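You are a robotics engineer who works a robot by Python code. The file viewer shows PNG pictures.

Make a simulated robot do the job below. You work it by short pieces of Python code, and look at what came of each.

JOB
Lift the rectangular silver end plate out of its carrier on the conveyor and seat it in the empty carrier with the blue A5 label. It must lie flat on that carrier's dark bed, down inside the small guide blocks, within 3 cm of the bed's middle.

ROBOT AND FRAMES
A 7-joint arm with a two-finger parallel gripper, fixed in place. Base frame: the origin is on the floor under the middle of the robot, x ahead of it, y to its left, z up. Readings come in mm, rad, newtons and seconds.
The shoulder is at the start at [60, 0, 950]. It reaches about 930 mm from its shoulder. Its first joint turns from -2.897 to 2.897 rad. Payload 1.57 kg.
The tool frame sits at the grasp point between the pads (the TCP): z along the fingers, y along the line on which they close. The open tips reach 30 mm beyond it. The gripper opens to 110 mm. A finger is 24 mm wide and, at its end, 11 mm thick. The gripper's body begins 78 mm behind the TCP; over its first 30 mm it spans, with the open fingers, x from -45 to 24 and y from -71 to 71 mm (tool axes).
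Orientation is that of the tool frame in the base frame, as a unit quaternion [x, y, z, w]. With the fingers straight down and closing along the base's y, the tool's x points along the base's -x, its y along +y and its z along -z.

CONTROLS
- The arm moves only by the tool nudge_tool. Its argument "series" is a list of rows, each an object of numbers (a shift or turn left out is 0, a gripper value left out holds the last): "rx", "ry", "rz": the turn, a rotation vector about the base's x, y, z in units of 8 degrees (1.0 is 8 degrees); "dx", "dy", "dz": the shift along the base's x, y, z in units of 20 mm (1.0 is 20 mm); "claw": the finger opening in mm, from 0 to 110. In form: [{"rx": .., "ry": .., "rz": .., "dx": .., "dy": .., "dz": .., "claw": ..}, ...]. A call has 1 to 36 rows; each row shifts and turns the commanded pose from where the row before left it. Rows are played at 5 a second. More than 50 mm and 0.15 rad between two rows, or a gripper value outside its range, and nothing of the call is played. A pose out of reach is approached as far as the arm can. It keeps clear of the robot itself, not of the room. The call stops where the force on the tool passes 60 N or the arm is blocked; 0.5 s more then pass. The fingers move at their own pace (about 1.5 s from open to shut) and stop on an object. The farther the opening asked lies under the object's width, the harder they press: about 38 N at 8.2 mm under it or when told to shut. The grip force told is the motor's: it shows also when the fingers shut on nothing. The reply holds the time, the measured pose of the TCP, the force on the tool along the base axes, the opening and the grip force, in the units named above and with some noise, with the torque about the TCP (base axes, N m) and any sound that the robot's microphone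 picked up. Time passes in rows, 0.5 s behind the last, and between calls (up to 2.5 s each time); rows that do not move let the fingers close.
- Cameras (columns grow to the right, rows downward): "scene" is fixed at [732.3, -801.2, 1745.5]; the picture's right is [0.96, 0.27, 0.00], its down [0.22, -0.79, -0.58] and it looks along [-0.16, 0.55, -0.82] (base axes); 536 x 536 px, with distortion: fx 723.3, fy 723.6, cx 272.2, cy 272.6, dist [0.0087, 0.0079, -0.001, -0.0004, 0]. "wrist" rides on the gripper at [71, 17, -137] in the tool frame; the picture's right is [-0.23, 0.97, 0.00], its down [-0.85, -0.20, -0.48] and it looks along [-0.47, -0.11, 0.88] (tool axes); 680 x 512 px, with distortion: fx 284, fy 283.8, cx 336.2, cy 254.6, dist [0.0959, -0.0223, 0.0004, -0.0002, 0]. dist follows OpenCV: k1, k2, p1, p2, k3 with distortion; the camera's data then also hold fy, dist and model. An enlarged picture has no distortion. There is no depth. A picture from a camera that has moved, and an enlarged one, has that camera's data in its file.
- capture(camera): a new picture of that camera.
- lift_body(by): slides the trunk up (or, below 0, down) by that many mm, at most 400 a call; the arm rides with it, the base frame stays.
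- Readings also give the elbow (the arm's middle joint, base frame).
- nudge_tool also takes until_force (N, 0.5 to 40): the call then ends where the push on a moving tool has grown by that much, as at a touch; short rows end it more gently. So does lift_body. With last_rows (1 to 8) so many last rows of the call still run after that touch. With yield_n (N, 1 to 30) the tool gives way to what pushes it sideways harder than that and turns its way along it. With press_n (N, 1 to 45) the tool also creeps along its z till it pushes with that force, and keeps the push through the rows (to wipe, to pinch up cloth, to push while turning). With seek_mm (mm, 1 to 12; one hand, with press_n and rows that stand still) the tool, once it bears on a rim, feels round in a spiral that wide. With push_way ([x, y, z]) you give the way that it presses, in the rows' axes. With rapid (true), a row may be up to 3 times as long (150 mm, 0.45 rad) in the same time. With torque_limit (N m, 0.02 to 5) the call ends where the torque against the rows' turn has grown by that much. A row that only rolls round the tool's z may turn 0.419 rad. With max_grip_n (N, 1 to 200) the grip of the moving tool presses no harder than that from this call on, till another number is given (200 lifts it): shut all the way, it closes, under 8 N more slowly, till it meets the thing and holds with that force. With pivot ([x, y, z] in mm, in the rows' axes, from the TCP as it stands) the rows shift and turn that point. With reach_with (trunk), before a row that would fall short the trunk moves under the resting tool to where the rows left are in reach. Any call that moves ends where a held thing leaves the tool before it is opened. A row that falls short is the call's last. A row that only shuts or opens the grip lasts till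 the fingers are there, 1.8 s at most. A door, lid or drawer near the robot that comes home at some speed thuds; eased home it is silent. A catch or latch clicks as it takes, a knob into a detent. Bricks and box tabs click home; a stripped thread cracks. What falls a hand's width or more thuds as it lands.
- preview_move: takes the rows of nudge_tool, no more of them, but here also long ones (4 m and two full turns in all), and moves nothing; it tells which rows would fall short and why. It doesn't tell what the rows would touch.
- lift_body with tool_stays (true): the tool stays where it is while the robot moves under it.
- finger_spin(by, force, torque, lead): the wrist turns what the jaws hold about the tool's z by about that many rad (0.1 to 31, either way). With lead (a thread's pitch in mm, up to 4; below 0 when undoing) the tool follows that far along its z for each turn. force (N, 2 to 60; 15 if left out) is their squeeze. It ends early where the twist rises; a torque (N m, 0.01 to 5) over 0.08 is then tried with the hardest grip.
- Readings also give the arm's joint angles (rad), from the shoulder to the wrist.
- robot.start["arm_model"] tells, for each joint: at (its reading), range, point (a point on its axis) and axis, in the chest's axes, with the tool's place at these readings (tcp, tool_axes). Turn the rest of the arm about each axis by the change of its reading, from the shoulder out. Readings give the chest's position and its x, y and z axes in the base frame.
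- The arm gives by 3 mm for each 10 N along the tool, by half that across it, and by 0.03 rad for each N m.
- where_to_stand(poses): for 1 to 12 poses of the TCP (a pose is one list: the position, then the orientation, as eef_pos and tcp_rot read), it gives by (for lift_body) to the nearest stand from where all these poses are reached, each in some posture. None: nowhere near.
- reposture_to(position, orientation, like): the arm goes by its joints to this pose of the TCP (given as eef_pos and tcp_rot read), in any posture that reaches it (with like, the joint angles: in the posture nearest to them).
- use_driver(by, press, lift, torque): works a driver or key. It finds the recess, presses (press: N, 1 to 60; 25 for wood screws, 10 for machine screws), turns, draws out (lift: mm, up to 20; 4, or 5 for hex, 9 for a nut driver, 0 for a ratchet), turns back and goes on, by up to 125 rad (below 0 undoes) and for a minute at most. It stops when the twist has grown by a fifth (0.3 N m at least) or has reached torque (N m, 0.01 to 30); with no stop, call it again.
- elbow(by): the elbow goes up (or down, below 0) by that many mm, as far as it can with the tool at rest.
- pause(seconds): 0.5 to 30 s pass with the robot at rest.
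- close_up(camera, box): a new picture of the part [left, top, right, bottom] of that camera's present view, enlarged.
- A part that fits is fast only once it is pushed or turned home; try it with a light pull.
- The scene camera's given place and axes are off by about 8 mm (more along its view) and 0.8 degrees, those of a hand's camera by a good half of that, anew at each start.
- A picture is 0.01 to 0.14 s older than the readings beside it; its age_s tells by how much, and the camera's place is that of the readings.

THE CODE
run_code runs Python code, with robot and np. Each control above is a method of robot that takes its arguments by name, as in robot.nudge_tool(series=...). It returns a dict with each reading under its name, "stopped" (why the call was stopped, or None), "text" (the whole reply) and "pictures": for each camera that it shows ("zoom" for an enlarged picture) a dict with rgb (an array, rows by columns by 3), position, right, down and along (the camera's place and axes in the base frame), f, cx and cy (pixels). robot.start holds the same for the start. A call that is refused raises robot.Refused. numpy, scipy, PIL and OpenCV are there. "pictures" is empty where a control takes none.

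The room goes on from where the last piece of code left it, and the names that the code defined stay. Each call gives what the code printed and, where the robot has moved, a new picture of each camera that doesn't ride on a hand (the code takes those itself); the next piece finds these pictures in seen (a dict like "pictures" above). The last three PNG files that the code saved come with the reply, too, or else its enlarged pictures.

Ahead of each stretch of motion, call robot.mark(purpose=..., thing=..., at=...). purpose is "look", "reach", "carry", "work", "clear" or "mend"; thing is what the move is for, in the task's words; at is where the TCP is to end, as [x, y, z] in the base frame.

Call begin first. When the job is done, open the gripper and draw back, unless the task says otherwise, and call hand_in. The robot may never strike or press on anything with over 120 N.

Request:
begin()

```text
The code runs in /workdir/runs/start0.
clock: 0.0
eef_pos: [419.6, -335.9, 890.6]
tcp_rot: [0.0, 1.0, -0.001, 0.0]
contact_force: [0.2, -0.1, 0.6]
wrist_torque: [-0.04, 0.03, 0.02]
opening: 110.1
finger_force: 0.1
joint angles: [0.785, 0.201, 0.354, 1.363, -0.037, 1.234, -0.75]
elbow: [163.3, -102.0, 1215.7]
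trunk travel left (down, up): [-357.0, 233.0]
chest position: [0.2, 17.3, 953.8]
chest axes: [[1.0, -0.0004, 0.0], [0.0004, 0.9998, -0.0177], [0.0, 0.0177, 0.9998]]
at 0 s; pictures: scene
```

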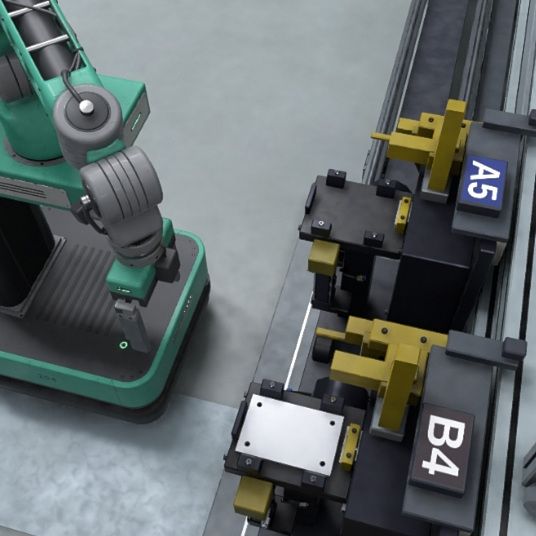

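```python
print(robot.start.keys())
print(robot.start['arm_model'])
from PIL import Image
def save(p,name):
    Image.fromarray(np.asarray(p['rgb']).astype(np.uint8)).save(name)
z1=robot.close_up(camera='scene',box=[210,360,386,536])
z2=robot.close_up(camera='scene',box=[280,130,456,306])
w0=robot.capture(camera='wrist')
print(z1['text'],w0['text'])
for r,n in((z1,'z1'),(z2,'z2'),(w0,'w0')):
    for k,p in r['pictures'].items():
        print(k,{a:(b if a!='rgb' else b.shape) for a,b in p.items()})
        save(p,n+'.png')
```

```text
dict_keys(['stopped', 'text', 'clock', 'eef_pos', 'tcp_rot', 'contact_force', 'wrist_torque', 'opening', 'finger_force', 'joint angles', 'elbow', 'trunk travel left (down, up)', 'chest position', 'chest axes', 'pictures', 'arm_model'])
{'at': [0.7847, 0.20159, 0.35448, 1.3631, -0.03595, 1.23342, -0.75049], 'range': [[-2.86234, 2.86234], [-1.46608, 2.05949], [-0.45379, 1.65806], [0.03491, 2.56563], [-1.46608, 1.46608], [-2.00713, 2.00713], [-3.00197, 3.00197]], 'point': [[60.0, -13.9, -166.6], [60.0, -16.8, -2.6], [82.1, -41.6, 150.2], [162.8, -124.2, 262.1], [366.6, -326.6, 193.4], [419.9, -375.4, 166.1], [420.0, -373.0, 96.2]], 'axis': [[0.0, 0.0177, -0.9998], [0.7067, 0.7074, 0.0125], [0.7067, 0.7074, 0.0125], [0.7067, 0.7074, 0.0125], [-0.2415, 0.2578, -0.9355], [0.6823, 0.7306, 0.0252], [0.0006, 0.034, -0.9994]], 'slides': [False, False, False, False, False, False, False], 'tcp': [420.1, -367.2, -76.7], 'tool_axes': [[-1.0, 0.0005, -0.0006], [0.0005, 0.9994, 0.034], [0.0006, 0.034, -0.9994]]}
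3.05 times; it has an f, cx and cy of its own taken
zoom {'position': array([ 732.3, -801.2, 1745.5]), 'right': array([0.9617, 0.2741, 0.    ]), 'down': array([ 0.2242, -0.7863, -0.5757]), 'along': array([-0.1578,  0.5537, -0.8176]), 'f': 2202.7, 'cx': 189.3, 'cy': -265.9, 'age_s': 0.049, 'rgb': (536, 536, 3)}
zoom {'position': array([ 732.3, -801.2, 1745.5]), 'right': array([0.9617, 0.2741, 0.    ]), 'down': array([ 0.2242, -0.7863, -0.5757]), 'along': array([-0.1578,  0.5537, -0.8176]), 'f': 2203.7, 'cx': -23.9, 'cy': 434.0, 'age_s': 0.049, 'rgb': (536, 536, 3)}
wrist {'position': array([ 347.6, -318.9, 1028.1]), 'right': array([ 0.2288,  0.9734, -0.0017]), 'down': array([ 0.8545, -0.1999,  0.4796]), 'along': array([ 0.4665, -0.1112, -0.8776]), 'f': 284.0, 'cx': 336.2, 'cy': 254.6, 'fy': 283.8, 'dist': array([ 0.0959, -0.0223,  0.0004, -0.0002,  0.    ]), 'model': 'radial', 'age_s': 0.025, 'rgb': (512, 680, 3)}
at 0 s; pictures: z1.png, z2.png, w0.png
```

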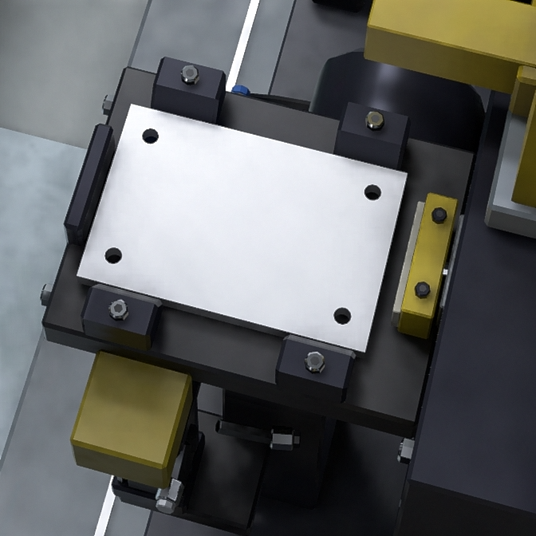

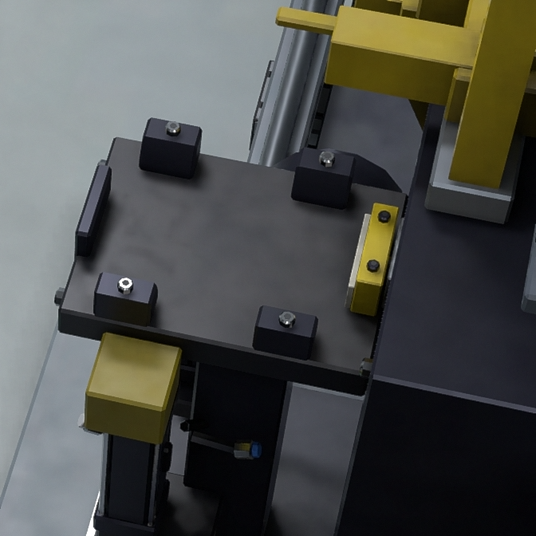

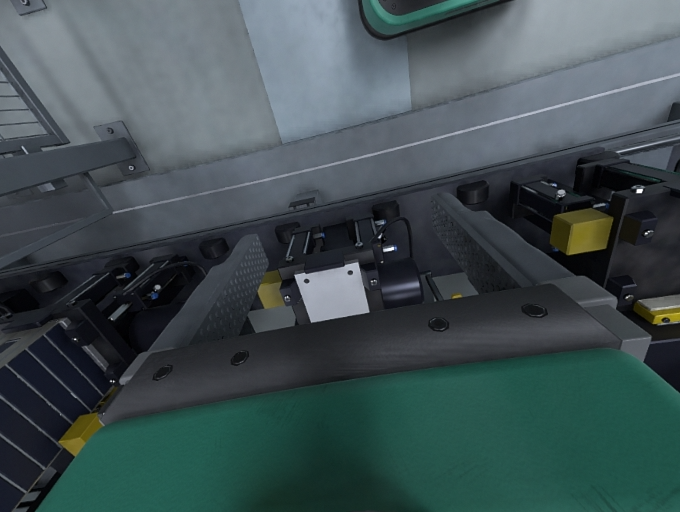

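```python
def cu(cam,box,name):
    r=robot.close_up(camera=cam,box=box); p=r['pictures']['zoom']; save(p,name+'.png'); 
    print(name,{a:(b if a!='rgb' else b.shape) for a,b in p.items()}); return p
Z1=z1['pictures']['zoom'];Z2=z2['pictures']['zoom'];W0=w0['pictures']['wrist']
wa=cu('wrist',[270,235,400,333],'wa')
wb=cu('wrist',[520,180,680,330],'wb')
zs=cu('scene',[225,380,355,510],'zs')
```

```text
wa {'position': array([ 347.6, -318.9, 1028.1]), 'right': array([ 0.2288,  0.9734, -0.0017]), 'down': array([ 0.8545, -0.1999,  0.4796]), 'along': array([ 0.4665, -0.1112, -0.8776]), 'f': 1493.5, 'cx': 345.9, 'cy': 103.3, 'age_s': 0.025, 'rgb': (513, 680, 3)}
wb {'position': array([ 347.6, -318.9, 1028.1]), 'right': array([ 0.2288,  0.9734, -0.0017]), 'down': array([ 0.8545, -0.1999,  0.4796]), 'along': array([ 0.4665, -0.1112, -0.8776]), 'f': 1008.5, 'cx': -470.8, 'cy': 255.3, 'age_s': 0.025, 'rgb': (513, 680, 3)}
zs {'position': array([ 732.3, -801.2, 1745.5]), 'right': array([0.9617, 0.2741, 0.    ]), 'down': array([ 0.2242, -0.7863, -0.5757]), 'along': array([-0.1578,  0.5537, -0.8176]), 'f': 2982.9, 'cx': 194.4, 'cy': -442.9, 'age_s': 0.049, 'rgb': (536, 536, 3)}
at 0 s; pictures: wa.png, wb.png, zs.png
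```

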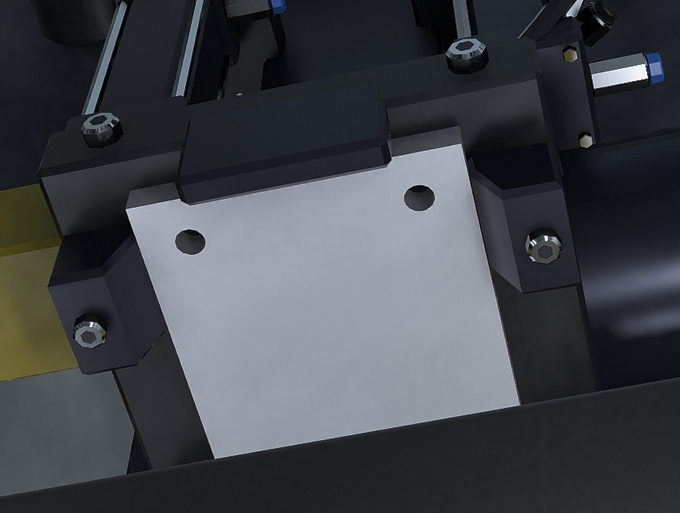

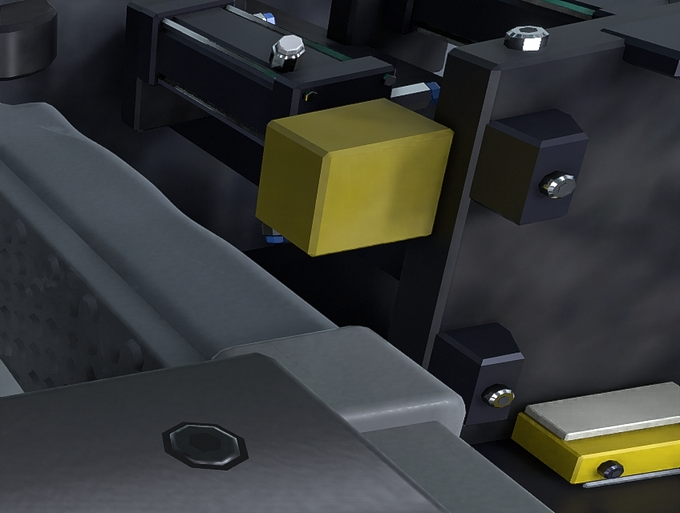

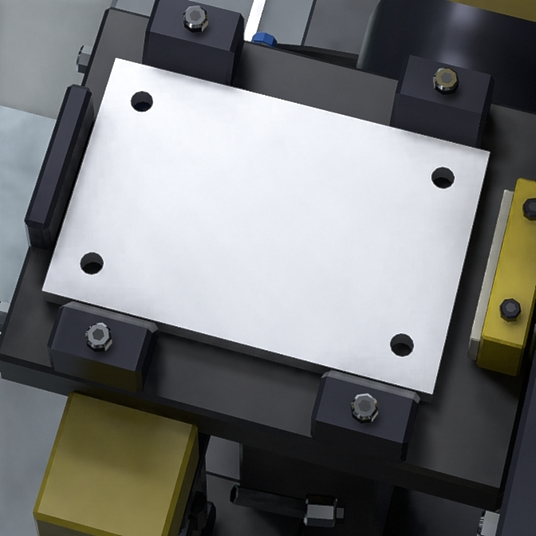

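```python
import cv2
np.set_printoptions(precision=2,suppress=True)
def ray(p,uv):
    if 'dist' in p:
        K=np.array([[p['f'],0,p['cx']],[0,p.get('fy',p['f']),p['cy']],[0,0,1]])
        x,y=cv2.undistortPoints(np.array([[uv]],float),K,np.array(p['dist']))[0,0]
    else: x=(uv[0]-p['cx'])/p['f'];y=(uv[1]-p['cy'])/p['f']
    d=x*np.array(p['right'])+y*np.array(p['down'])+np.array(p['along'])
    return np.array(p['position'],float),d/np.linalg.norm(d)
def tri(*obs):
    A=np.zeros((3,3));b=np.zeros(3);R=[ray(*o) for o in obs]
    for o,d in R:
        M=np.eye(3)-np.outer(d,d);A+=M;b+=M@o
    X=np.linalg.solve(A,b)
    return X,[float(np.linalg.norm(np.cross(X-o,d)).round(1)) for o,d in R]
def atz(p,uv,z):
    o,d=ray(p,uv);return o+d*(z-o[2])/d[2]
def proj(p,X):
    v=np.array(X)-p['position'];z=v@p['along']
    return np.array([p['cx']+p['f']*(v@p['right'])/z,p['cy']+p['f']*(v@p['down'])/z])
for n,a,b in [('c--',(126,209),(43,291)),('c-+',(462,142),(116,58)),('h--',(190,241),(91.5,263)),('h-+',(419,197),(142,101)),('s--',(89,333),(98,335)),('s-+',(544,248),(195,16))]:
    print(n,*tri((wa,a),(zs,b)))
for n,a,b in [('As--',(562,186),(125,284)),('As+-',(500,397),(287,318)),('Ay-',(611,469),(373,266))]:
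    print(n,*tri((wb,a),(Z2,b)))
```

```text
c-- [ 558.19 -423.63  679.88] [9.1, 9.1]
c-+ [ 558.01 -327.5   680.39] [9.9, 9.9]
h-- [ 572.5  -408.9   680.09] [9.5, 9.5]
h-+ [ 572.71 -342.32  680.5 ] [10.1, 10.1]
s-- [ 585.13 -440.3   696.66] [9.2, 9.2]
s-+ [ 585.44 -310.9   697.49] [10.5, 10.5]
As-- [588.9   31.37 690.22] [12.4, 12.4]
As+- [688.98  30.61 691.14] [13.3, 13.3]
Ay- [732.58  77.73 699.27] [13.6, 13.6]
at 0 s; pictures: none, as the robot has not moved
```

```python
for n,b in [('c--',(43,291)),('c-+',(116,58)),('c++',(489,152)),('c+-',(434,394)),('h--',(91.5,263)),('h-+',(142,101)),('h++',(442.5,177)),('h+-',(401.5,344.5))]:
    print(n,atz(zs,b,680))
for n,b in [('s--',(98,335)),('s-+',(195,16)),('s++',(445,78)),('s+-',(364,407))]:
    print(n,atz(zs,b,697))
for n,b in [('As--',(125,284)),('As-+',(173,127)),('As++',(327,157)),('As+-',(287,318))]:
    print(n,atz(Z2,b,697))
zg=cu('scene',[85,260,195,370],'zg')
za=cu('scene',[290,150,425,285],'za')
wf=cu('wrist',[160,150,560,400],'wf')
```

```text
c-- [ 564.07 -416.51  680.  ]
c-+ [ 562.82 -318.19  680.  ]
c++ [ 711.61 -316.74  680.  ]
c+- [ 713.09 -414.76  680.  ]
h-- [ 578.24 -401.1   680.  ]
h-+ [ 577.76 -332.87  680.  ]
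h++ [ 696.81 -331.58  680.  ]
h+- [ 697.3 -399.9  680. ]
s-- [ 591.   -433.06  697.  ]
s-+ [ 589.85 -300.43  697.  ]
s++ [ 689.07 -299.39  697.  ]
s+- [ 690.39 -432.43  697.  ]
As-- [586.72  41.66 697.  ]
As-+ [585.69 176.68 697.  ]
As++ [686.09 178.28 697.  ]
As+- [687.12  42.83 697.  ]
zg {'position': array([ 732.3, -801.2, 1745.5]), 'right': array([0.96, 0.27, 0.  ]), 'down': array([ 0.22, -0.79, -0.58]), 'along': array([-0.16,  0.55, -0.82]), 'f': 3526.9, 'cx': 912.0, 'cy': 61.1, 'age_s': 0.049, 'rgb': (536, 536, 3)}
za {'position': array([ 732.3, -801.2, 1745.5]), 'right': array([0.96, 0.27, 0.  ]), 'down': array([ 0.22, -0.79, -0.58]), 'along': array([-0.16,  0.55, -0.82]), 'f': 2871.3, 'cx': -70.6, 'cy': 486.4, 'age_s': 0.049, 'rgb': (536, 536, 3)}
wf {'position': array([ 347.6, -318.9, 1028.1]), 'right': array([ 0.23,  0.97, -0.  ]), 'down': array([ 0.85, -0.2 ,  0.48]), 'along': array([ 0.47, -0.11, -0.88]), 'f': 502.4, 'cx': 301.8, 'cy': 222.3, 'age_s': 0.025, 'rgb': (513, 680, 3)}
at 0 s; pictures: zg.png, za.png, wf.png
```

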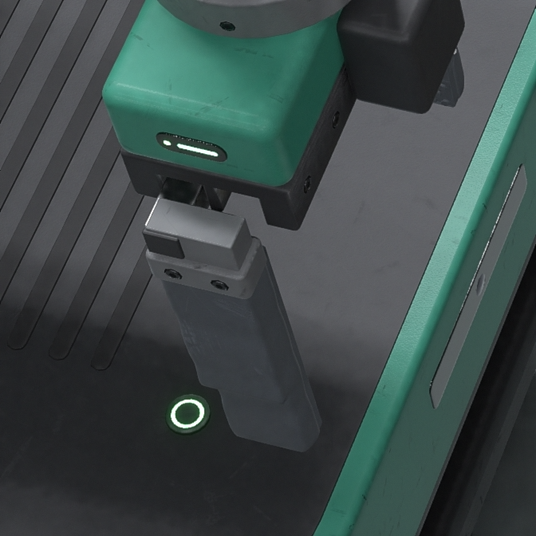

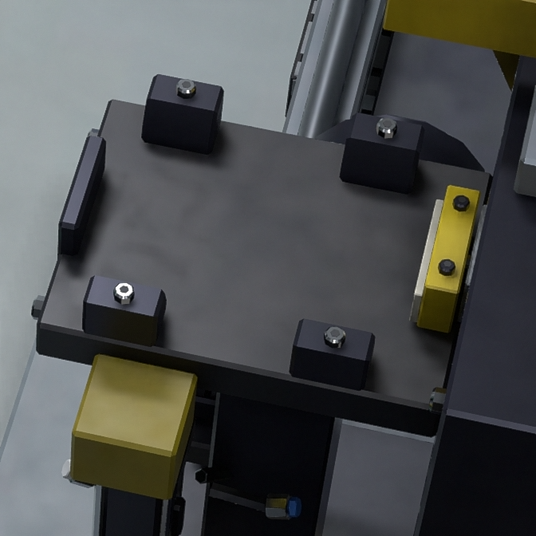

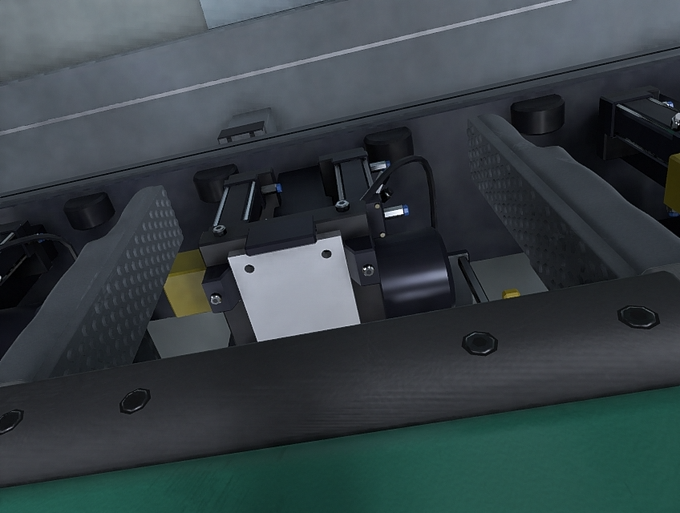

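```python
S0=robot.start['pictures']['scene']
zb=cu('scene',[300,300,460,460],'zb')
zc=cu('scene',[350,80,510,240],'zc')
def shifted(p,s):
    q=dict(p);q['position']=np.array(p['position'])-np.array(s);return q
sh=np.array([-3.5,470,8])
for n,a,b in [('s--',(98,335),(125,284)),('s-+',(195,16),(173,127)),('s++',(445,78),(327,157)),('s+-',(364,407),(287,318))]:
    print(n,*tri((zs,a),(shifted(Z2,sh),b)))
for n,a,b in [('rod',(316,331),(372,135)),('posttop',(407,353),(456,106)),('label',(443,447),(483,181))]:
    print(n,*tri((S0,a),(shifted(S0,sh),b)))
print(robot.where_to_stand(poses=[[633,-374,700,0,1,0,0],[633,-374,830,0,1,0,0],[633,105,830,0,1,0,0],[633,105,700,0,1,0,0]])['text'])
print(robot.preview_move(series=[{'dx':213/20,'dy':-38/20,'dz':-110/20},{'dz':-4},{'dz':6},{'dy':475/20},{'dz':-6}])['text'])
```

```text
zb {'position': array([ 732.3, -801.2, 1745.5]), 'right': array([0.96, 0.27, 0.  ]), 'down': array([ 0.22, -0.79, -0.58]), 'along': array([-0.16,  0.55, -0.82]), 'f': 2423.7, 'cx': -93.2, 'cy': -91.8, 'age_s': 0.049, 'rgb': (536, 536, 3)}
zc {'position': array([ 732.3, -801.2, 1745.5]), 'right': array([0.96, 0.27, 0.  ]), 'down': array([ 0.22, -0.79, -0.58]), 'along': array([-0.16,  0.55, -0.82]), 'f': 2425.0, 'cx': -260.8, 'cy': 644.6, 'age_s': 0.049, 'rgb': (536, 536, 3)}
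s-- [ 590.65 -431.75  693.25] [0.2, 0.2]
s-+ [ 589.99 -300.12  696.32] [0.2, 0.2]
s++ [ 689.53 -299.62  697.48] [0.4, 0.4]
s+- [ 690.57 -431.52  694.41] [0.3, 0.3]
rod [ 635.59 -190.89  704.88] [1.4, 1.4]
posttop [ 776.09 -321.21  927.68] [0.8, 0.8]
label [ 847.33 -400.98  853.06] [0.0, 0.0]
by: None
would fall short: row 3 (row 3: the arm is stretched; short by 20.0 mm and 0.0 rad; another posture of the arm reaches the last pose; with reach_with the robot looks for a place from which the rows are in reach)
at 0 s; pictures: scene, zb.png, zc.png
```

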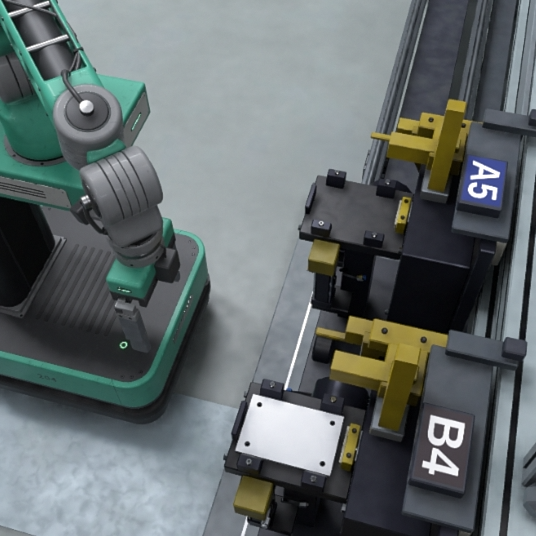

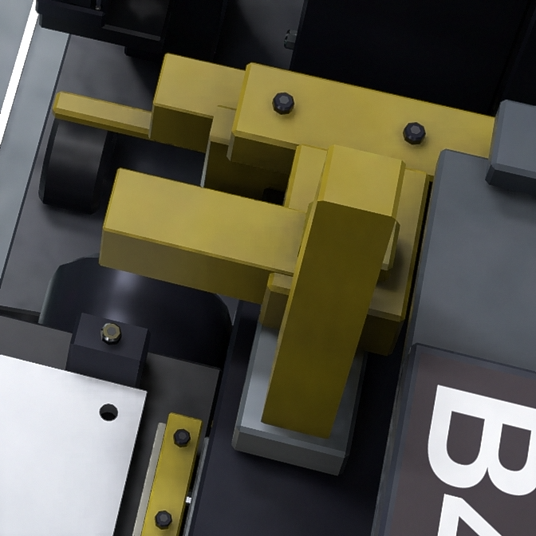

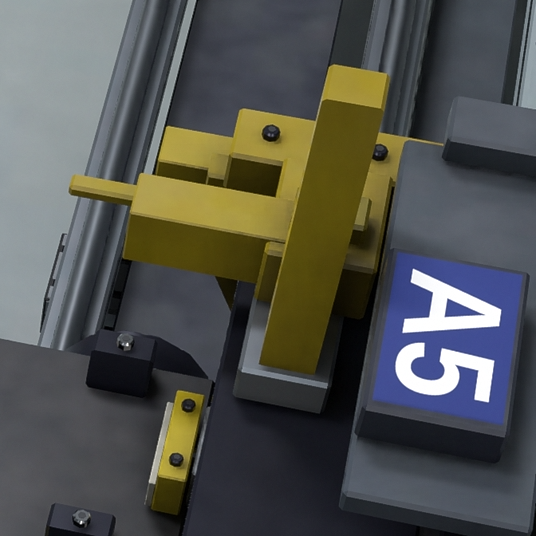

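```python
sh=np.array([-3.5,471.5,7])
for n,a,b in [('arm far top',(119,169),(139,174)),('arm near top',(103,232),(129,212)),('arm near bot',(101,262),(123,258)),('post top nl',(316,201),(325,98)),('post top fr',(404,160),(389,72)),('rod',(58,94),(73,177)),('screw1',(283,102),(271,132)),('blk',(164,55),(166,127))]:
    print(n,*tri((zb,a),(shifted(zc,sh),b)))
for P in [[633,-374,700],[633,-374,830],[633,105,830],[633,105,700],[633,105,760],[633,-374,760],[560,-100,780],[633,-100,880]]:
    print(P,robot.where_to_stand(poses=[P+[0,1,0,0]])['text'])
```

```text
arm far top [ 678.75 -268.42  795.16] [0.1, 0.1]
arm near top [ 679.23 -303.18  799.35] [0.2, 0.2]
arm near bot [ 679.8  -296.07  757.3 ] [0.1, 0.1]
post top nl [ 762.62 -338.13  932.03] [1.3, 1.3]
post top fr [ 790.89 -311.76  932.58] [0.4, 0.4]
rod [ 634.95 -183.39  702.65] [0.2, 0.2]
screw1 [ 743.11 -212.95  793.01] [0.4, 0.4]
blk [ 683.42 -174.78  747.64] [0.5, 0.5]
[633, -374, 700] by: None
[633, -374, 830] by: None
[633, 105, 830] by: 100.0
[633, 105, 700] by: 0.0
[633, 105, 760] by: 0.0
[633, -374, 760] by: None
[560, -100, 780] by: 0.0
[633, -100, 880] by: 100.0
at 0 s; pictures: scene
```

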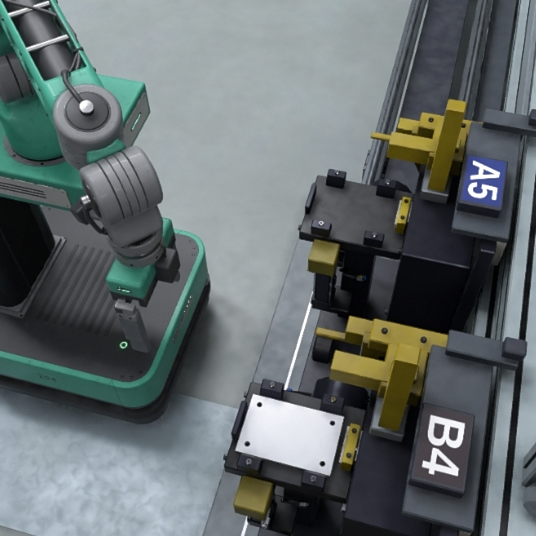

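```python
from scipy.spatial.transform import Rotation as Rot
R0=Rot.from_quat([0,1,0,0])
def ori(tilt,yaw=0): return Rot.from_euler('z',yaw,degrees=True)*Rot.from_euler('y',-tilt,degrees=True)*R0
for t in (5,8,10,12):
    q=list(ori(t).as_quat()); dx=-28*np.sin(np.radians(t))
    print(t,robot.where_to_stand(poses=[[633+dx,-374,700]+q,[633+dx,-374,770]+q,[560,-250,780]+q,[633+dx,105,770]+q,[633+dx,105,700]+q])['text'])
    print(robot.preview_move(series=[{'dx':(213+dx)/20,'dy':-38/20,'dz':-120/20,'ry':-t/8},{'dz':-3.5},{'dz':3.5},{'dx':-3.5,'dy':3},{'dy':300/20},{'dx':3.5,'dy':115/20},{'dz':-3.5}])['text'])
```

```text
5 by: None
every row is in reach
8 by: None
every row is in reach
10 by: 0.0
every row is in reach
12 by: 0.0
every row is in reach
at 0 s; pictures: scene
```

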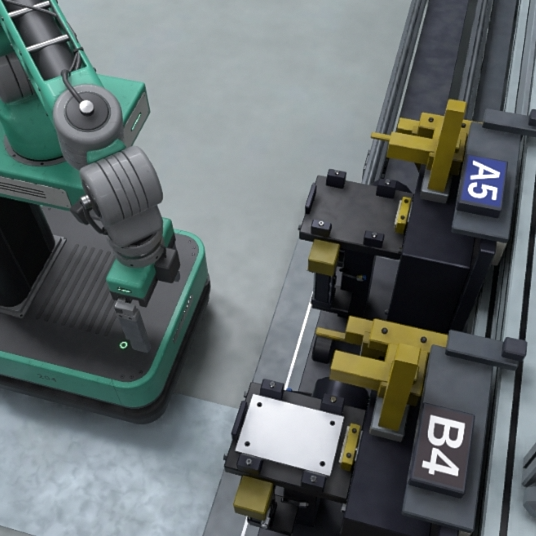

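```python
cur={'p':np.array(robot.start['eef_pos'],float),'R':Rot.from_quat(robot.start['tcp_rot'])}
def rows_from(ps,Rs,p0,Rr,claw=None):
    rows=[];p=np.array(p0,float);R=Rr
    for i,(q,Q) in enumerate(zip(ps,Rs)):
        d=(q-p)/20;rv=(Q*R.inv()).as_rotvec(degrees=True)/8
        r=dict(dx=float(d[0]),dy=float(d[1]),dz=float(d[2]),rx=float(rv[0]),ry=float(rv[1]),rz=float(rv[2]))
        if claw is not None: r['claw']=claw
        rows.append(r);p=q;R=Q
    return rows
def line(p1,R1,n,smooth=True,claw=None):
    p0,Ra=cur['p'],cur['R'];t=np.arange(1,n+1)/n
    s=(3*t**2-2*t**3) if smooth else t
    rv=(R1*Ra.inv()).as_rotvec()
    return rows_from([p0+(np.array(p1)-p0)*k for k in s],[Rot.from_rotvec(rv*k)*Ra for k in s],p0,Ra,claw)
def play(rows,**kw):
    r=robot.nudge_tool(series=rows,**kw);print(r['text'])
    cur['p']=np.array(r['eef_pos'],float);cur['R']=Rot.from_quat(r['tcp_rot']);return r
H=[612,-374,778]
robot.mark(purpose='reach',thing='silver end plate',at=H)
r1=play(line(H,ori(10),12))
print(r1['eef_pos'],r1['tcp_rot'],r1['pictures'].keys())
W1=robot.capture(camera='wrist')['pictures']['wrist'];save(W1,'w1.png')
np.set_printoptions(precision=4,suppress=True)
print({a:b for a,b in W1.items() if a!='rgb'})
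```

```text
clock: 3.6
eef_pos: [612.3, -375.6, 777.2]
tcp_rot: [0.0, 0.996, 0.0, 0.088]
contact_force: [0.5, 0.3, 0.5]
wrist_torque: [0.03, 0.01, 0.02]
opening: 110.1
finger_force: 0.1
joint angles: [0.693, 0.92, 0.199, 0.752, -0.3, 1.129, -0.41]
elbow: [274.8, -179.4, 1079.1]
joints allow a turn about the tool's z of: [3.316, -2.618]
trunk travel left (down, up): [-357.0, 233.0]
chest position: [0.2, 17.4, 953.8]
chest axes: [[1.0, 0.0, 0.0], [0.0, 0.9998, -0.0178], [0.0, 0.0178, 0.9998]]
[612.3, -375.6, 777.2] [0.0, 0.996, 0.0, 0.088] dict_keys([])
{'position': array([ 517.2, -358.3,  900.9]), 'right': array([0.2224, 0.9741, 0.0398]), 'down': array([ 0.7587, -0.1986,  0.6205]), 'along': array([ 0.6124, -0.1078, -0.7832]), 'f': 284.0, 'cx': 336.2, 'cy': 254.6, 'fy': 283.8, 'dist': array([ 0.0959, -0.0223,  0.0004, -0.0002,  0.    ]), 'model': 'radial', 'age_s': 0.049}
at 4 s; pictures: scene, w1.png
```

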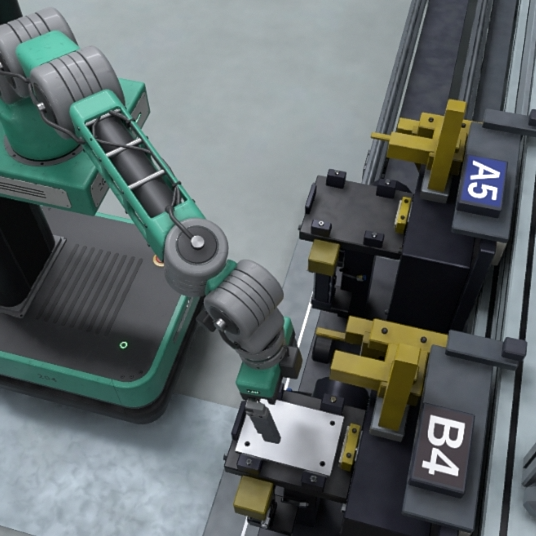

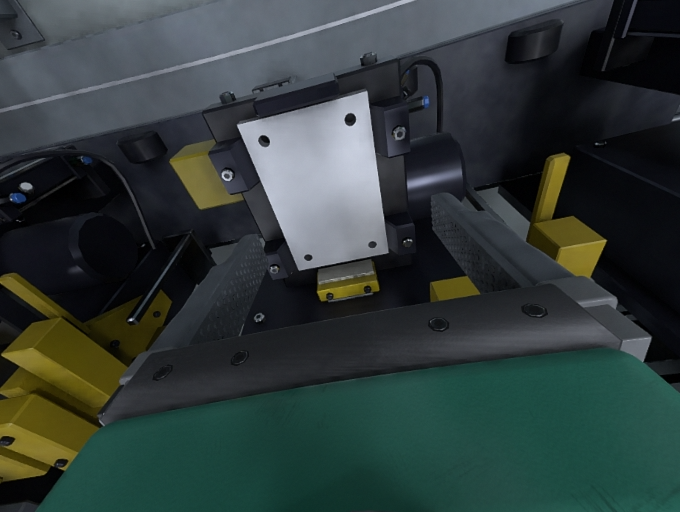

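```python
w1a=cu('wrist',[195,60,435,240],'w1a')
w1b=cu('wrist',[225,160,475,348],'w1b')
s1a=cu('scene',[220,360,360,500],'s1a')
```

```text
w1a {'position': array([ 517.2, -358.3,  900.9]), 'right': array([0.2224, 0.9741, 0.0398]), 'down': array([ 0.7587, -0.1986,  0.6205]), 'along': array([ 0.6124, -0.1078, -0.7832]), 'f': 818.6, 'cx': 398.2, 'cy': 547.6, 'age_s': 0.049, 'rgb': (513, 680, 3)}
w1b {'position': array([ 517.2, -358.3,  900.9]), 'right': array([0.2224, 0.9741, 0.0398]), 'down': array([ 0.7587, -0.1986,  0.6205]), 'along': array([ 0.6124, -0.1078, -0.7832]), 'f': 782.9, 'cx': 303.6, 'cy': 258.2, 'age_s': 0.049, 'rgb': (513, 680, 3)}
s1a {'position': array([ 732.3, -801.2, 1745.5]), 'right': array([0.9617, 0.2741, 0.    ]), 'down': array([ 0.2242, -0.7863, -0.5757]), 'along': array([-0.1578,  0.5537, -0.8176]), 'f': 2767.7, 'cx': 199.8, 'cy': -334.1, 'age_s': 0.04, 'rgb': (536, 536, 3)}
at 4 s; pictures: w1a.png, w1b.png, s1a.png
```

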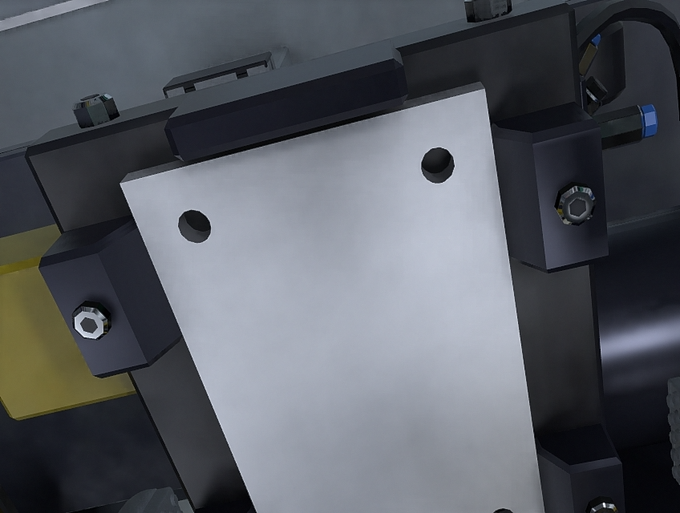

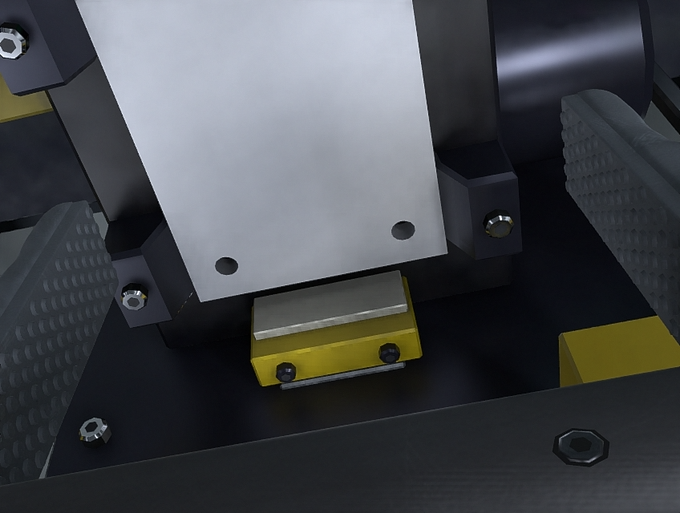

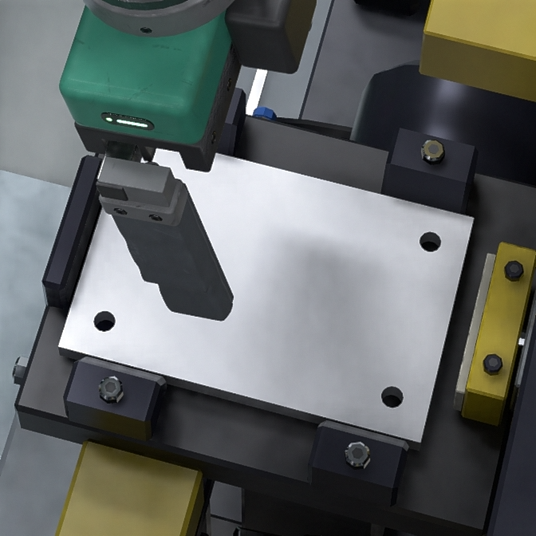

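```python
fl=cu('wrist',[195,222,309,308],'fl')
fr=cu('wrist',[400,180,514,266],'fr')
sf=cu('scene',[225,370,315,460],'sf')
```

```text
fl {'position': array([ 517.2, -358.3,  900.9]), 'right': array([0.2224, 0.9741, 0.0398]), 'down': array([ 0.7587, -0.1986,  0.6205]), 'along': array([ 0.6124, -0.1078, -0.7832]), 'f': 1699.8, 'cx': 834.3, 'cy': 194.8, 'age_s': 0.049, 'rgb': (513, 680, 3)}
fr {'position': array([ 517.2, -358.3,  900.9]), 'right': array([0.2224, 0.9741, 0.0398]), 'down': array([ 0.7587, -0.1986,  0.6205]), 'along': array([ 0.6124, -0.1078, -0.7832]), 'f': 1710.4, 'cx': -368.9, 'cy': 444.9, 'age_s': 0.049, 'rgb': (513, 680, 3)}
sf {'position': array([ 732.3, -801.2, 1745.5]), 'right': array([0.9617, 0.2741, 0.    ]), 'down': array([ 0.2242, -0.7863, -0.5757]), 'along': array([-0.1578,  0.5537, -0.8176]), 'f': 4309.6, 'cx': 281.0, 'cy': -580.3, 'age_s': 0.04, 'rgb': (536, 536, 3)}
at 4 s; pictures: fl.png, fr.png, sf.png
```

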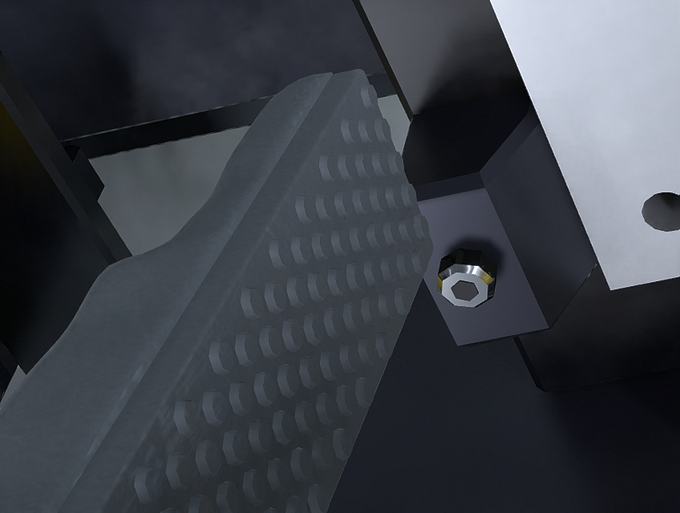

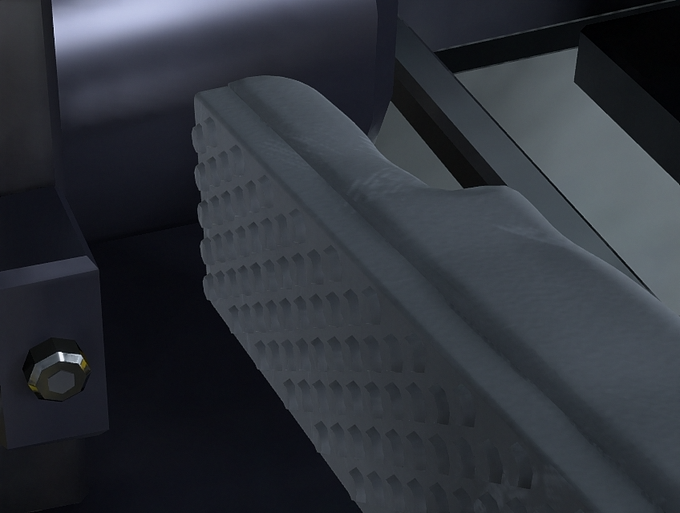

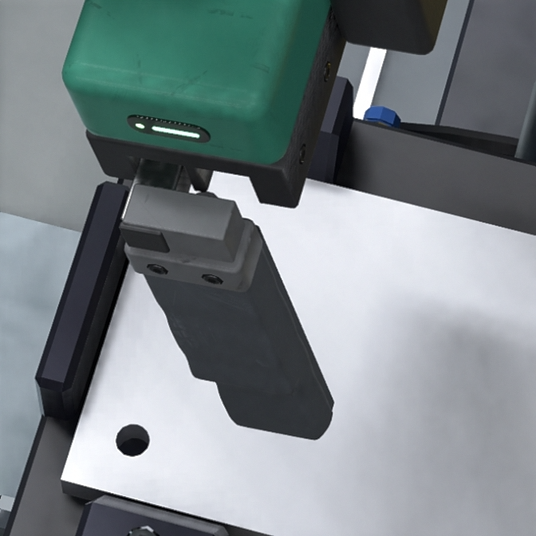

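```python
from scipy.optimize import least_squares
np.set_printoptions(precision=2,suppress=True)
def camR(p): 
    M=np.array([p['right'],p['down'],p['along']]).T
    return Rot.from_matrix(M).as_matrix()
T0=(np.array(robot.start['eef_pos']),Rot.from_quat(robot.start['tcp_rot']).as_matrix())
T1=(np.array(r1['eef_pos']),Rot.from_quat(r1['tcp_rot']).as_matrix())
for T,W in((T0,W0),(T1,W1)):
    print(T[1].T@(W['position']-T[0]),(T[1].T@camR(W)).round(4).tolist())
def corr(p,e):
    R=camR(p);q=dict(p);q['position']=np.array(p['position'])+R@e[:3]
    R2=R@Rot.from_rotvec(e[3:6]).as_matrix();q['right'],q['down'],q['along']=R2.T
    return q
obs={
'c--':[('w',wa,(126,209)),('s',zs,(43,291)),('w',w1a,(120,183))],
'c-+':[('w',wa,(462,142)),('s',zs,(116,58)),('w',w1a,(485.5,89))],
'c++':[('s',zs,(489,152)),('w',w1b,(447,253.5))],
'c+-':[('s',zs,(434,394)),('w',w1b,(200.5,301.5)),('w',fl,(610,290))],
'h--':[('w',wa,(190,241)),('s',zs,(91.5,263)),('w',w1a,(194.5,226))],
'h-+':[('w',wa,(419,197)),('s',zs,(142,101)),('w',w1a,(437.5,164.5))],
'h++':[('s',zs,(442.5,177)),('w',w1b,(403,230))],
'h+-':[('s',zs,(401.5,344.5)),('w',w1b,(226.5,265.5))],
's--':[('w',wa,(89,334)),('s',zs,(98,335)),('w',w1a,(89.5,324.5))],
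's-+':[('w',wa,(545,250)),('s',zs,(195,16)),('w',w1a,(578.5,207))],
's++':[('s',zs,(445,78)),('w',w1b,(501,227))],
's+-':[('s',zs,(364,407)),('w',w1b,(133,301))],
'As--':[('w',wb,(562,186)),('s',za,(124,290))],
'As+-':[('w',wb,(500,397)),('s',za,(335,335))],
}
def model(x,names):
    es=x[:6];ew=x[6:12];a,b,c,d=x[12:16];P=dict(zip(names,x[16:].reshape(-1,3)));return es,ew,a,b,c,d,P
def res(x,names,verbose=False):
    es,ew,a,b,c,d,P=model(x,names);r=[]
    r+=list(es/np.array([6,6,10,.01,.01,.01]))+list(ew/np.array([3,3,5,.006,.006,.006]))
    for n in names:
        for k,p,uv in obs[n]:
            q=corr(p,es if k=='s' else ew);dist=np.linalg.norm(P[n]-q['position'])
            e=(proj(q,P[n])-uv)/p['f']*dist
            if verbose: print(n,k,e)
            r+=list(e/0.5)
    # fingers
    for k,p,T,loc,uv,s in [('w',fl,T1,(a,-55-c,30+d),(364,70),.5),('w',fl,T1,(-a,-55-c,30+d),(431,252),.7),('w',fr,T1,(a,55+c,30+d),(195,95),.5),('w',fr,T1,(-a,55+c,30+d),(207,295),.7),
        ('s',sf,T1,(b,-65,30+d),(238,425),1.5),('s',sf,T1,(-b,-65,30+d),(319,439),1.5),('s',zg,T0,(b,-65,30+d),(236,436),1.5),('s',zg,T0,(-b,-65,30+d),(305,451),1.5)]:
        X=T[0]+T[1]@np.array(loc);q=corr(p,es if k=='s' else ew)
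        e=(proj(q,X)-uv)/p['f']*np.linalg.norm(X-q['position']);r+=list(e/s)
        if verbose: print('f',k,e)
    r+=[(a-10)/3,(b-10)/3,c/1,d/1]
    zz=np.array([P[n][2] for n in names if n[0] in 'ch']);r+=list((zz-zz.mean())/0.3)
    zz=np.array([P[n][2] for n in names if n[0]=='s' or n[:2]=='As']);r+=list((zz-zz.mean())/0.7)
    return np.array(r)
def solve(verbose=True):
    names=list(obs)
    x0=np.r_[np.zeros(12),10,10,0,0,np.concatenate([tri(*[(p,uv) for k,p,uv in obs[n]])[0] for n in names])]
    s=least_squares(res,x0,args=(names,),x_scale='jac')
    res(s.x,names,verbose);sd=np.sqrt(np.diag(np.linalg.inv(s.jac.T@s.jac)))
    es,ew,a,b,c,d,P=model(s.x,names)
    print('cost',s.cost,'es',es[:3],np.degrees(es[3:]),'ew',ew[:3],np.degrees(ew[3:]),a,b,c,d)
    for n,q in zip(names,sd[16:].reshape(-1,3)): print(n,P[n],q)
    return es,ew,P
es,ew,P=solve()
print(np.mean([P[n] for n in P if n[0]=='c'],0))
```

```text
[  72.     16.72 -137.53] [[-0.2288, -0.8544, -0.4665], [0.9735, -0.2009, -0.1094], [-0.0002, -0.4791, 0.8777]]
[  71.94   17.3  -138.46] [[-0.2259, -0.8557, -0.4655], [0.9741, -0.1986, -0.1078], [-0.0002, -0.4779, 0.8784]]
c-- w [-0.05  0.06]
c-- s [-0.18 -0.25]
c-- w [-0.07  0.2 ]
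c-+ w [-0.14  0.26]
c-+ s [-0.05 -0.05]
c-+ w [ 0.11 -0.12]
c++ s [0.19 0.09]
c++ w [-0.01 -0.27]
c+- s [-0.23  0.1 ]
c+- w [0.06 0.21]
c+- w [ 0.14 -0.01]
h-- w [0.07 0.02]
h-- s [0.   0.04]
h-- w [-0.03 -0.03]
h-+ w [ 0.08 -0.05]
h-+ s [-0.23  0.19]
h-+ w [0.17 0.14]
h++ s [0.05 0.14]
h++ w [ 0.1  -0.12]
h+- s [0.06 0.05]
h+- w [ 0.01 -0.1 ]
s-- w [0.02 0.22]
s-- s [ 0.07 -0.02]
s-- w [-0.07 -0.21]
s-+ w [ 0.12 -0.04]
s-+ s [0.   0.06]
s-+ w [-0.06  0.  ]
s++ s [ 0.12 -0.13]
s++ w [-0.16 -0.1 ]
s+- s [ 0.12 -0.05]
s+- w [-0.1 -0.1]
As-- w [0.12 0.03]
As-- s [-0.03  0.21]
As+- w [-0.1   0.02]
As+- s [-0.01 -0.2 ]
f w [-0.22  0.11]
f w [ 0.25 -0.56]
f w [-0.29 -0.04]
f w [0.04 0.23]
f s [ 0.21 -0.39]
f s [ 0.19 -0.02]
f s [ 0.49 -0.81]
f s [ 0.22 -0.32]
cost 11.009089635509934 es [-0.39  0.41 -7.14] [-1.07 -0.36  0.92] ew [-6.11 -2.15 -3.03] [-0.49  0.05 -0.  ] 11.564654314819382 10.368586890946332 0.9927483842840148 -0.26306915485928933
c-- [ 557.42 -439.58  670.42] [0.72 0.49 1.7 ]
c-+ [ 557.63 -341.6   670.45] [0.76 0.48 1.71]
c++ [ 707.58 -342.27  670.57] [1.12 0.5  1.71]
c+- [ 707.7  -440.09  670.47] [1.02 0.48 1.7 ]
h-- [ 572.18 -424.63  670.51] [0.74 0.47 1.71]
h-+ [ 572.4  -356.74  670.51] [0.77 0.46 1.71]
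h++ [ 692.44 -356.93  670.54] [1.06 0.49 1.71]
h+- [ 692.21 -424.94  670.53] [1.  0.5 1.7]
s-- [ 585.02 -456.68  688.83] [0.73 0.5  1.68]
s-+ [ 585.51 -324.7   689.05] [0.79 0.48 1.7 ]
s++ [ 685.22 -324.77  689.03] [1.06 0.53 1.71]
s+- [ 685.16 -457.32  689.01] [0.95 0.54 1.68]
As-- [586.78  13.41 688.89] [1.4  1.57 1.76]
As+- [686.9   13.01 688.9 ] [1.64 1.47 1.77]
[ 632.58 -390.88  670.48]
at 4 s; pictures: none, as the robot has not moved
```

```python
cw=lambda p:corr(p,ew); cs=lambda p:corr(p,es)
def on_vertical(p,uv,xy):
    o,d=ray(p,uv);t=((np.array(xy)-o[:2])@d[:2])/(d[:2]@d[:2]);return o+t*d
print(on_vertical(cw(wa),(128,192),P['c--'][:2]),on_vertical(cw(wa),(459,127),P['c-+'][:2]),on_vertical(cs(sf),(62,493),P['c--'][:2]),on_vertical(cs(sf),(61,480),P['c--'][:2]))
print('bed--',tri((cw(wa),(41,178)),(cw(w1a),(28,156)),(cs(Z1),(44,322))))
print('bed-+',tri((cw(wa),(536,68)),(cw(w1a),(570,12)),(cs(Z1),(126,68))))
for n,b in [('As--',(124,290)),('As-+',(186,86)),('As++',(387,126)),('As+-',(335,335))]:
    print(n,atz(cs(za),b,689))
print('yellow arm',tri((cw(w1b),(561,334)),(cs(zb),(101,262))))
sh=np.array([1.7,470.2,0])
for n,a,b in [('arm far top',(119,169),(139,174)),('arm near top',(103,232),(129,212)),('arm near bot',(101,262),(123,258)),('post top nl',(316,201),(325,98)),('rod',(58,94),(73,177)),('blk',(164,55),(166,127))]:
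    print(n,*tri((cs(zb),a),(shifted(cs(zc),sh),b)))
print('cube',tri((cs(Z1),(99,353)),(shifted(cs(Z2),sh),(105,334))))
t1=cu('wrist',[200,80,314,166],'t1')
t2=cu('scene',[295,160,385,250],'t2')
t3=cu('scene',[335,170,425,260],'t3')
```

```text
[ 557.16 -440.05  661.47] [ 557.62 -341.71  661.52] [ 557.   -439.78  660.43] [ 557.25 -439.66  669.83]
bed-- (array([ 547.03, -463.66,  660.6 ]), [0.3, 0.2, 0.4])
bed-+ (array([ 547.13, -316.76,  657.1 ]), [0.8, 1.0, 0.6])
As-- [586.77  13.6  689.  ]
As-+ [587.26 145.18 689.  ]
As++ [687.38 144.47 689.  ]
As+- [686.96  12.7  689.  ]
yellow arm (array([ 676.3, -321.7,  751.2]), [0.6, 0.6])
arm far top [ 675.65 -290.96  785.63] [0.3, 0.3]
arm near top [ 675.85 -325.88  790.81] [0.4, 0.4]
arm near bot [ 676.12 -319.8   748.69] [0.1, 0.1]
post top nl [ 760.3  -358.53  923.42] [0.9, 0.9]
rod [ 631.71 -207.23  691.33] [0.0, 0.0]
blk [ 680.77 -197.85  735.52] [0.2, 0.2]
cube (array([ 576.63, -468.74,  650.12]), [0.1, 0.1])
t1 {'position': array([ 517.2, -358.3,  900.9]), 'right': array([0.22, 0.97, 0.04]), 'down': array([ 0.76, -0.2 ,  0.62]), 'along': array([ 0.61, -0.11, -0.78]), 'f': 1739.1, 'cx': 811.4, 'cy': 1039.5, 'age_s': 0.049, 'rgb': (513, 680, 3)}
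t2 {'position': array([ 732.3, -801.2, 1745.5]), 'right': array([0.96, 0.27, 0.  ]), 'down': array([ 0.22, -0.79, -0.58]), 'along': array([-0.16,  0.55, -0.82]), 'f': 4309.6, 'cx': -136.0, 'cy': 670.1, 'age_s': 0.04, 'rgb': (536, 536, 3)}
t3 {'position': array([ 732.3, -801.2, 1745.5]), 'right': array([0.96, 0.27, 0.  ]), 'down': array([ 0.22, -0.79, -0.58]), 'along': array([-0.16,  0.55, -0.82]), 'f': 4305.7, 'cx': -373.6, 'cy': 610.4, 'age_s': 0.04, 'rgb': (536, 536, 3)}
at 4 s; pictures: t1.png, t2.png, t3.png
```

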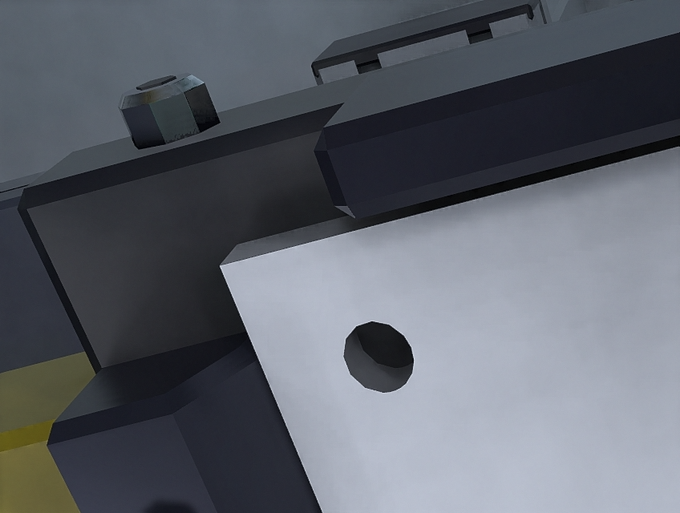

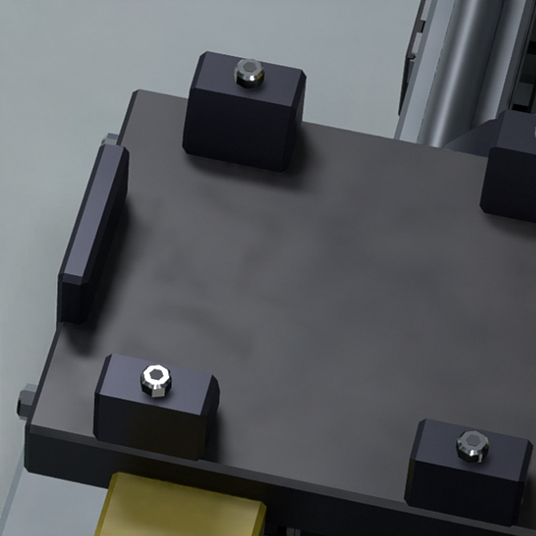

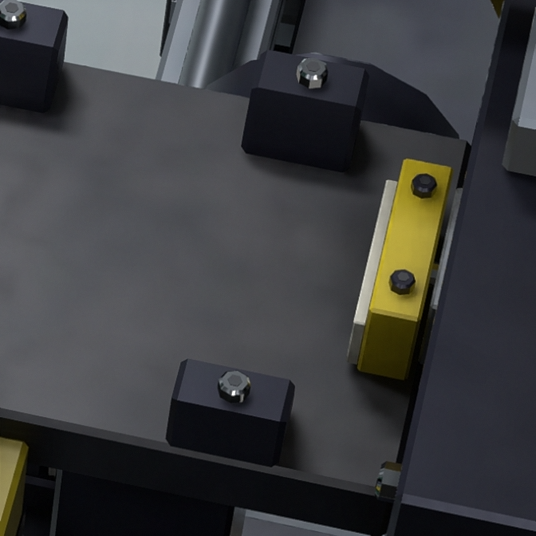

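```python
robot.mark(purpose='reach',thing='silver end plate',at=[628.5,-391,694])
r2=play(line([627,-391,712],ori(10,-0.2),7))
W2=robot.capture(camera='wrist')['pictures']['wrist'];save(W2,'w2.png')
w2a=cu('wrist',[130,0,430,226],'w2a')
w2b=cu('wrist',[215,150,485,353],'w2b')
```

```text
clock: 5.5
eef_pos: [627.2, -391.6, 711.8]
tcp_rot: [0.004, 0.996, 0.001, 0.087]
contact_force: [0.6, -0.7, -0.3]
wrist_torque: [0.0, 0.01, -0.03]
opening: 110.1
finger_force: 0.0
joint angles: [0.691, 1.159, 0.138, 0.586, -0.284, 1.117, -0.419]
elbow: [295.5, -197.0, 1021.7]
joints allow a turn about the tool's z of: [3.316, -2.618]
trunk travel left (down, up): [-357.0, 233.0]
chest position: [0.2, 17.4, 953.8]
chest axes: [[1.0, 0.0, 0.0], [0.0, 0.9998, -0.0178], [0.0, 0.0178, 0.9998]]
w2a {'position': array([ 533.9, -373.9,  834.4]), 'right': array([0.23, 0.97, 0.04]), 'down': array([ 0.76, -0.2 ,  0.62]), 'along': array([ 0.61, -0.11, -0.78]), 'f': 664.6, 'cx': 462.8, 'cy': 570.3, 'age_s': 0.045, 'rgb': (513, 680, 3)}
w2b {'position': array([ 533.9, -373.9,  834.4]), 'right': array([0.23, 0.97, 0.04]), 'down': array([ 0.76, -0.2 ,  0.62]), 'along': array([ 0.61, -0.11, -0.78]), 'f': 725.9, 'cx': 306.4, 'cy': 264.2, 'age_s': 0.045, 'rgb': (513, 680, 3)}
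at 6 s; pictures: scene, w2.png, w2a.png, w2b.png
```

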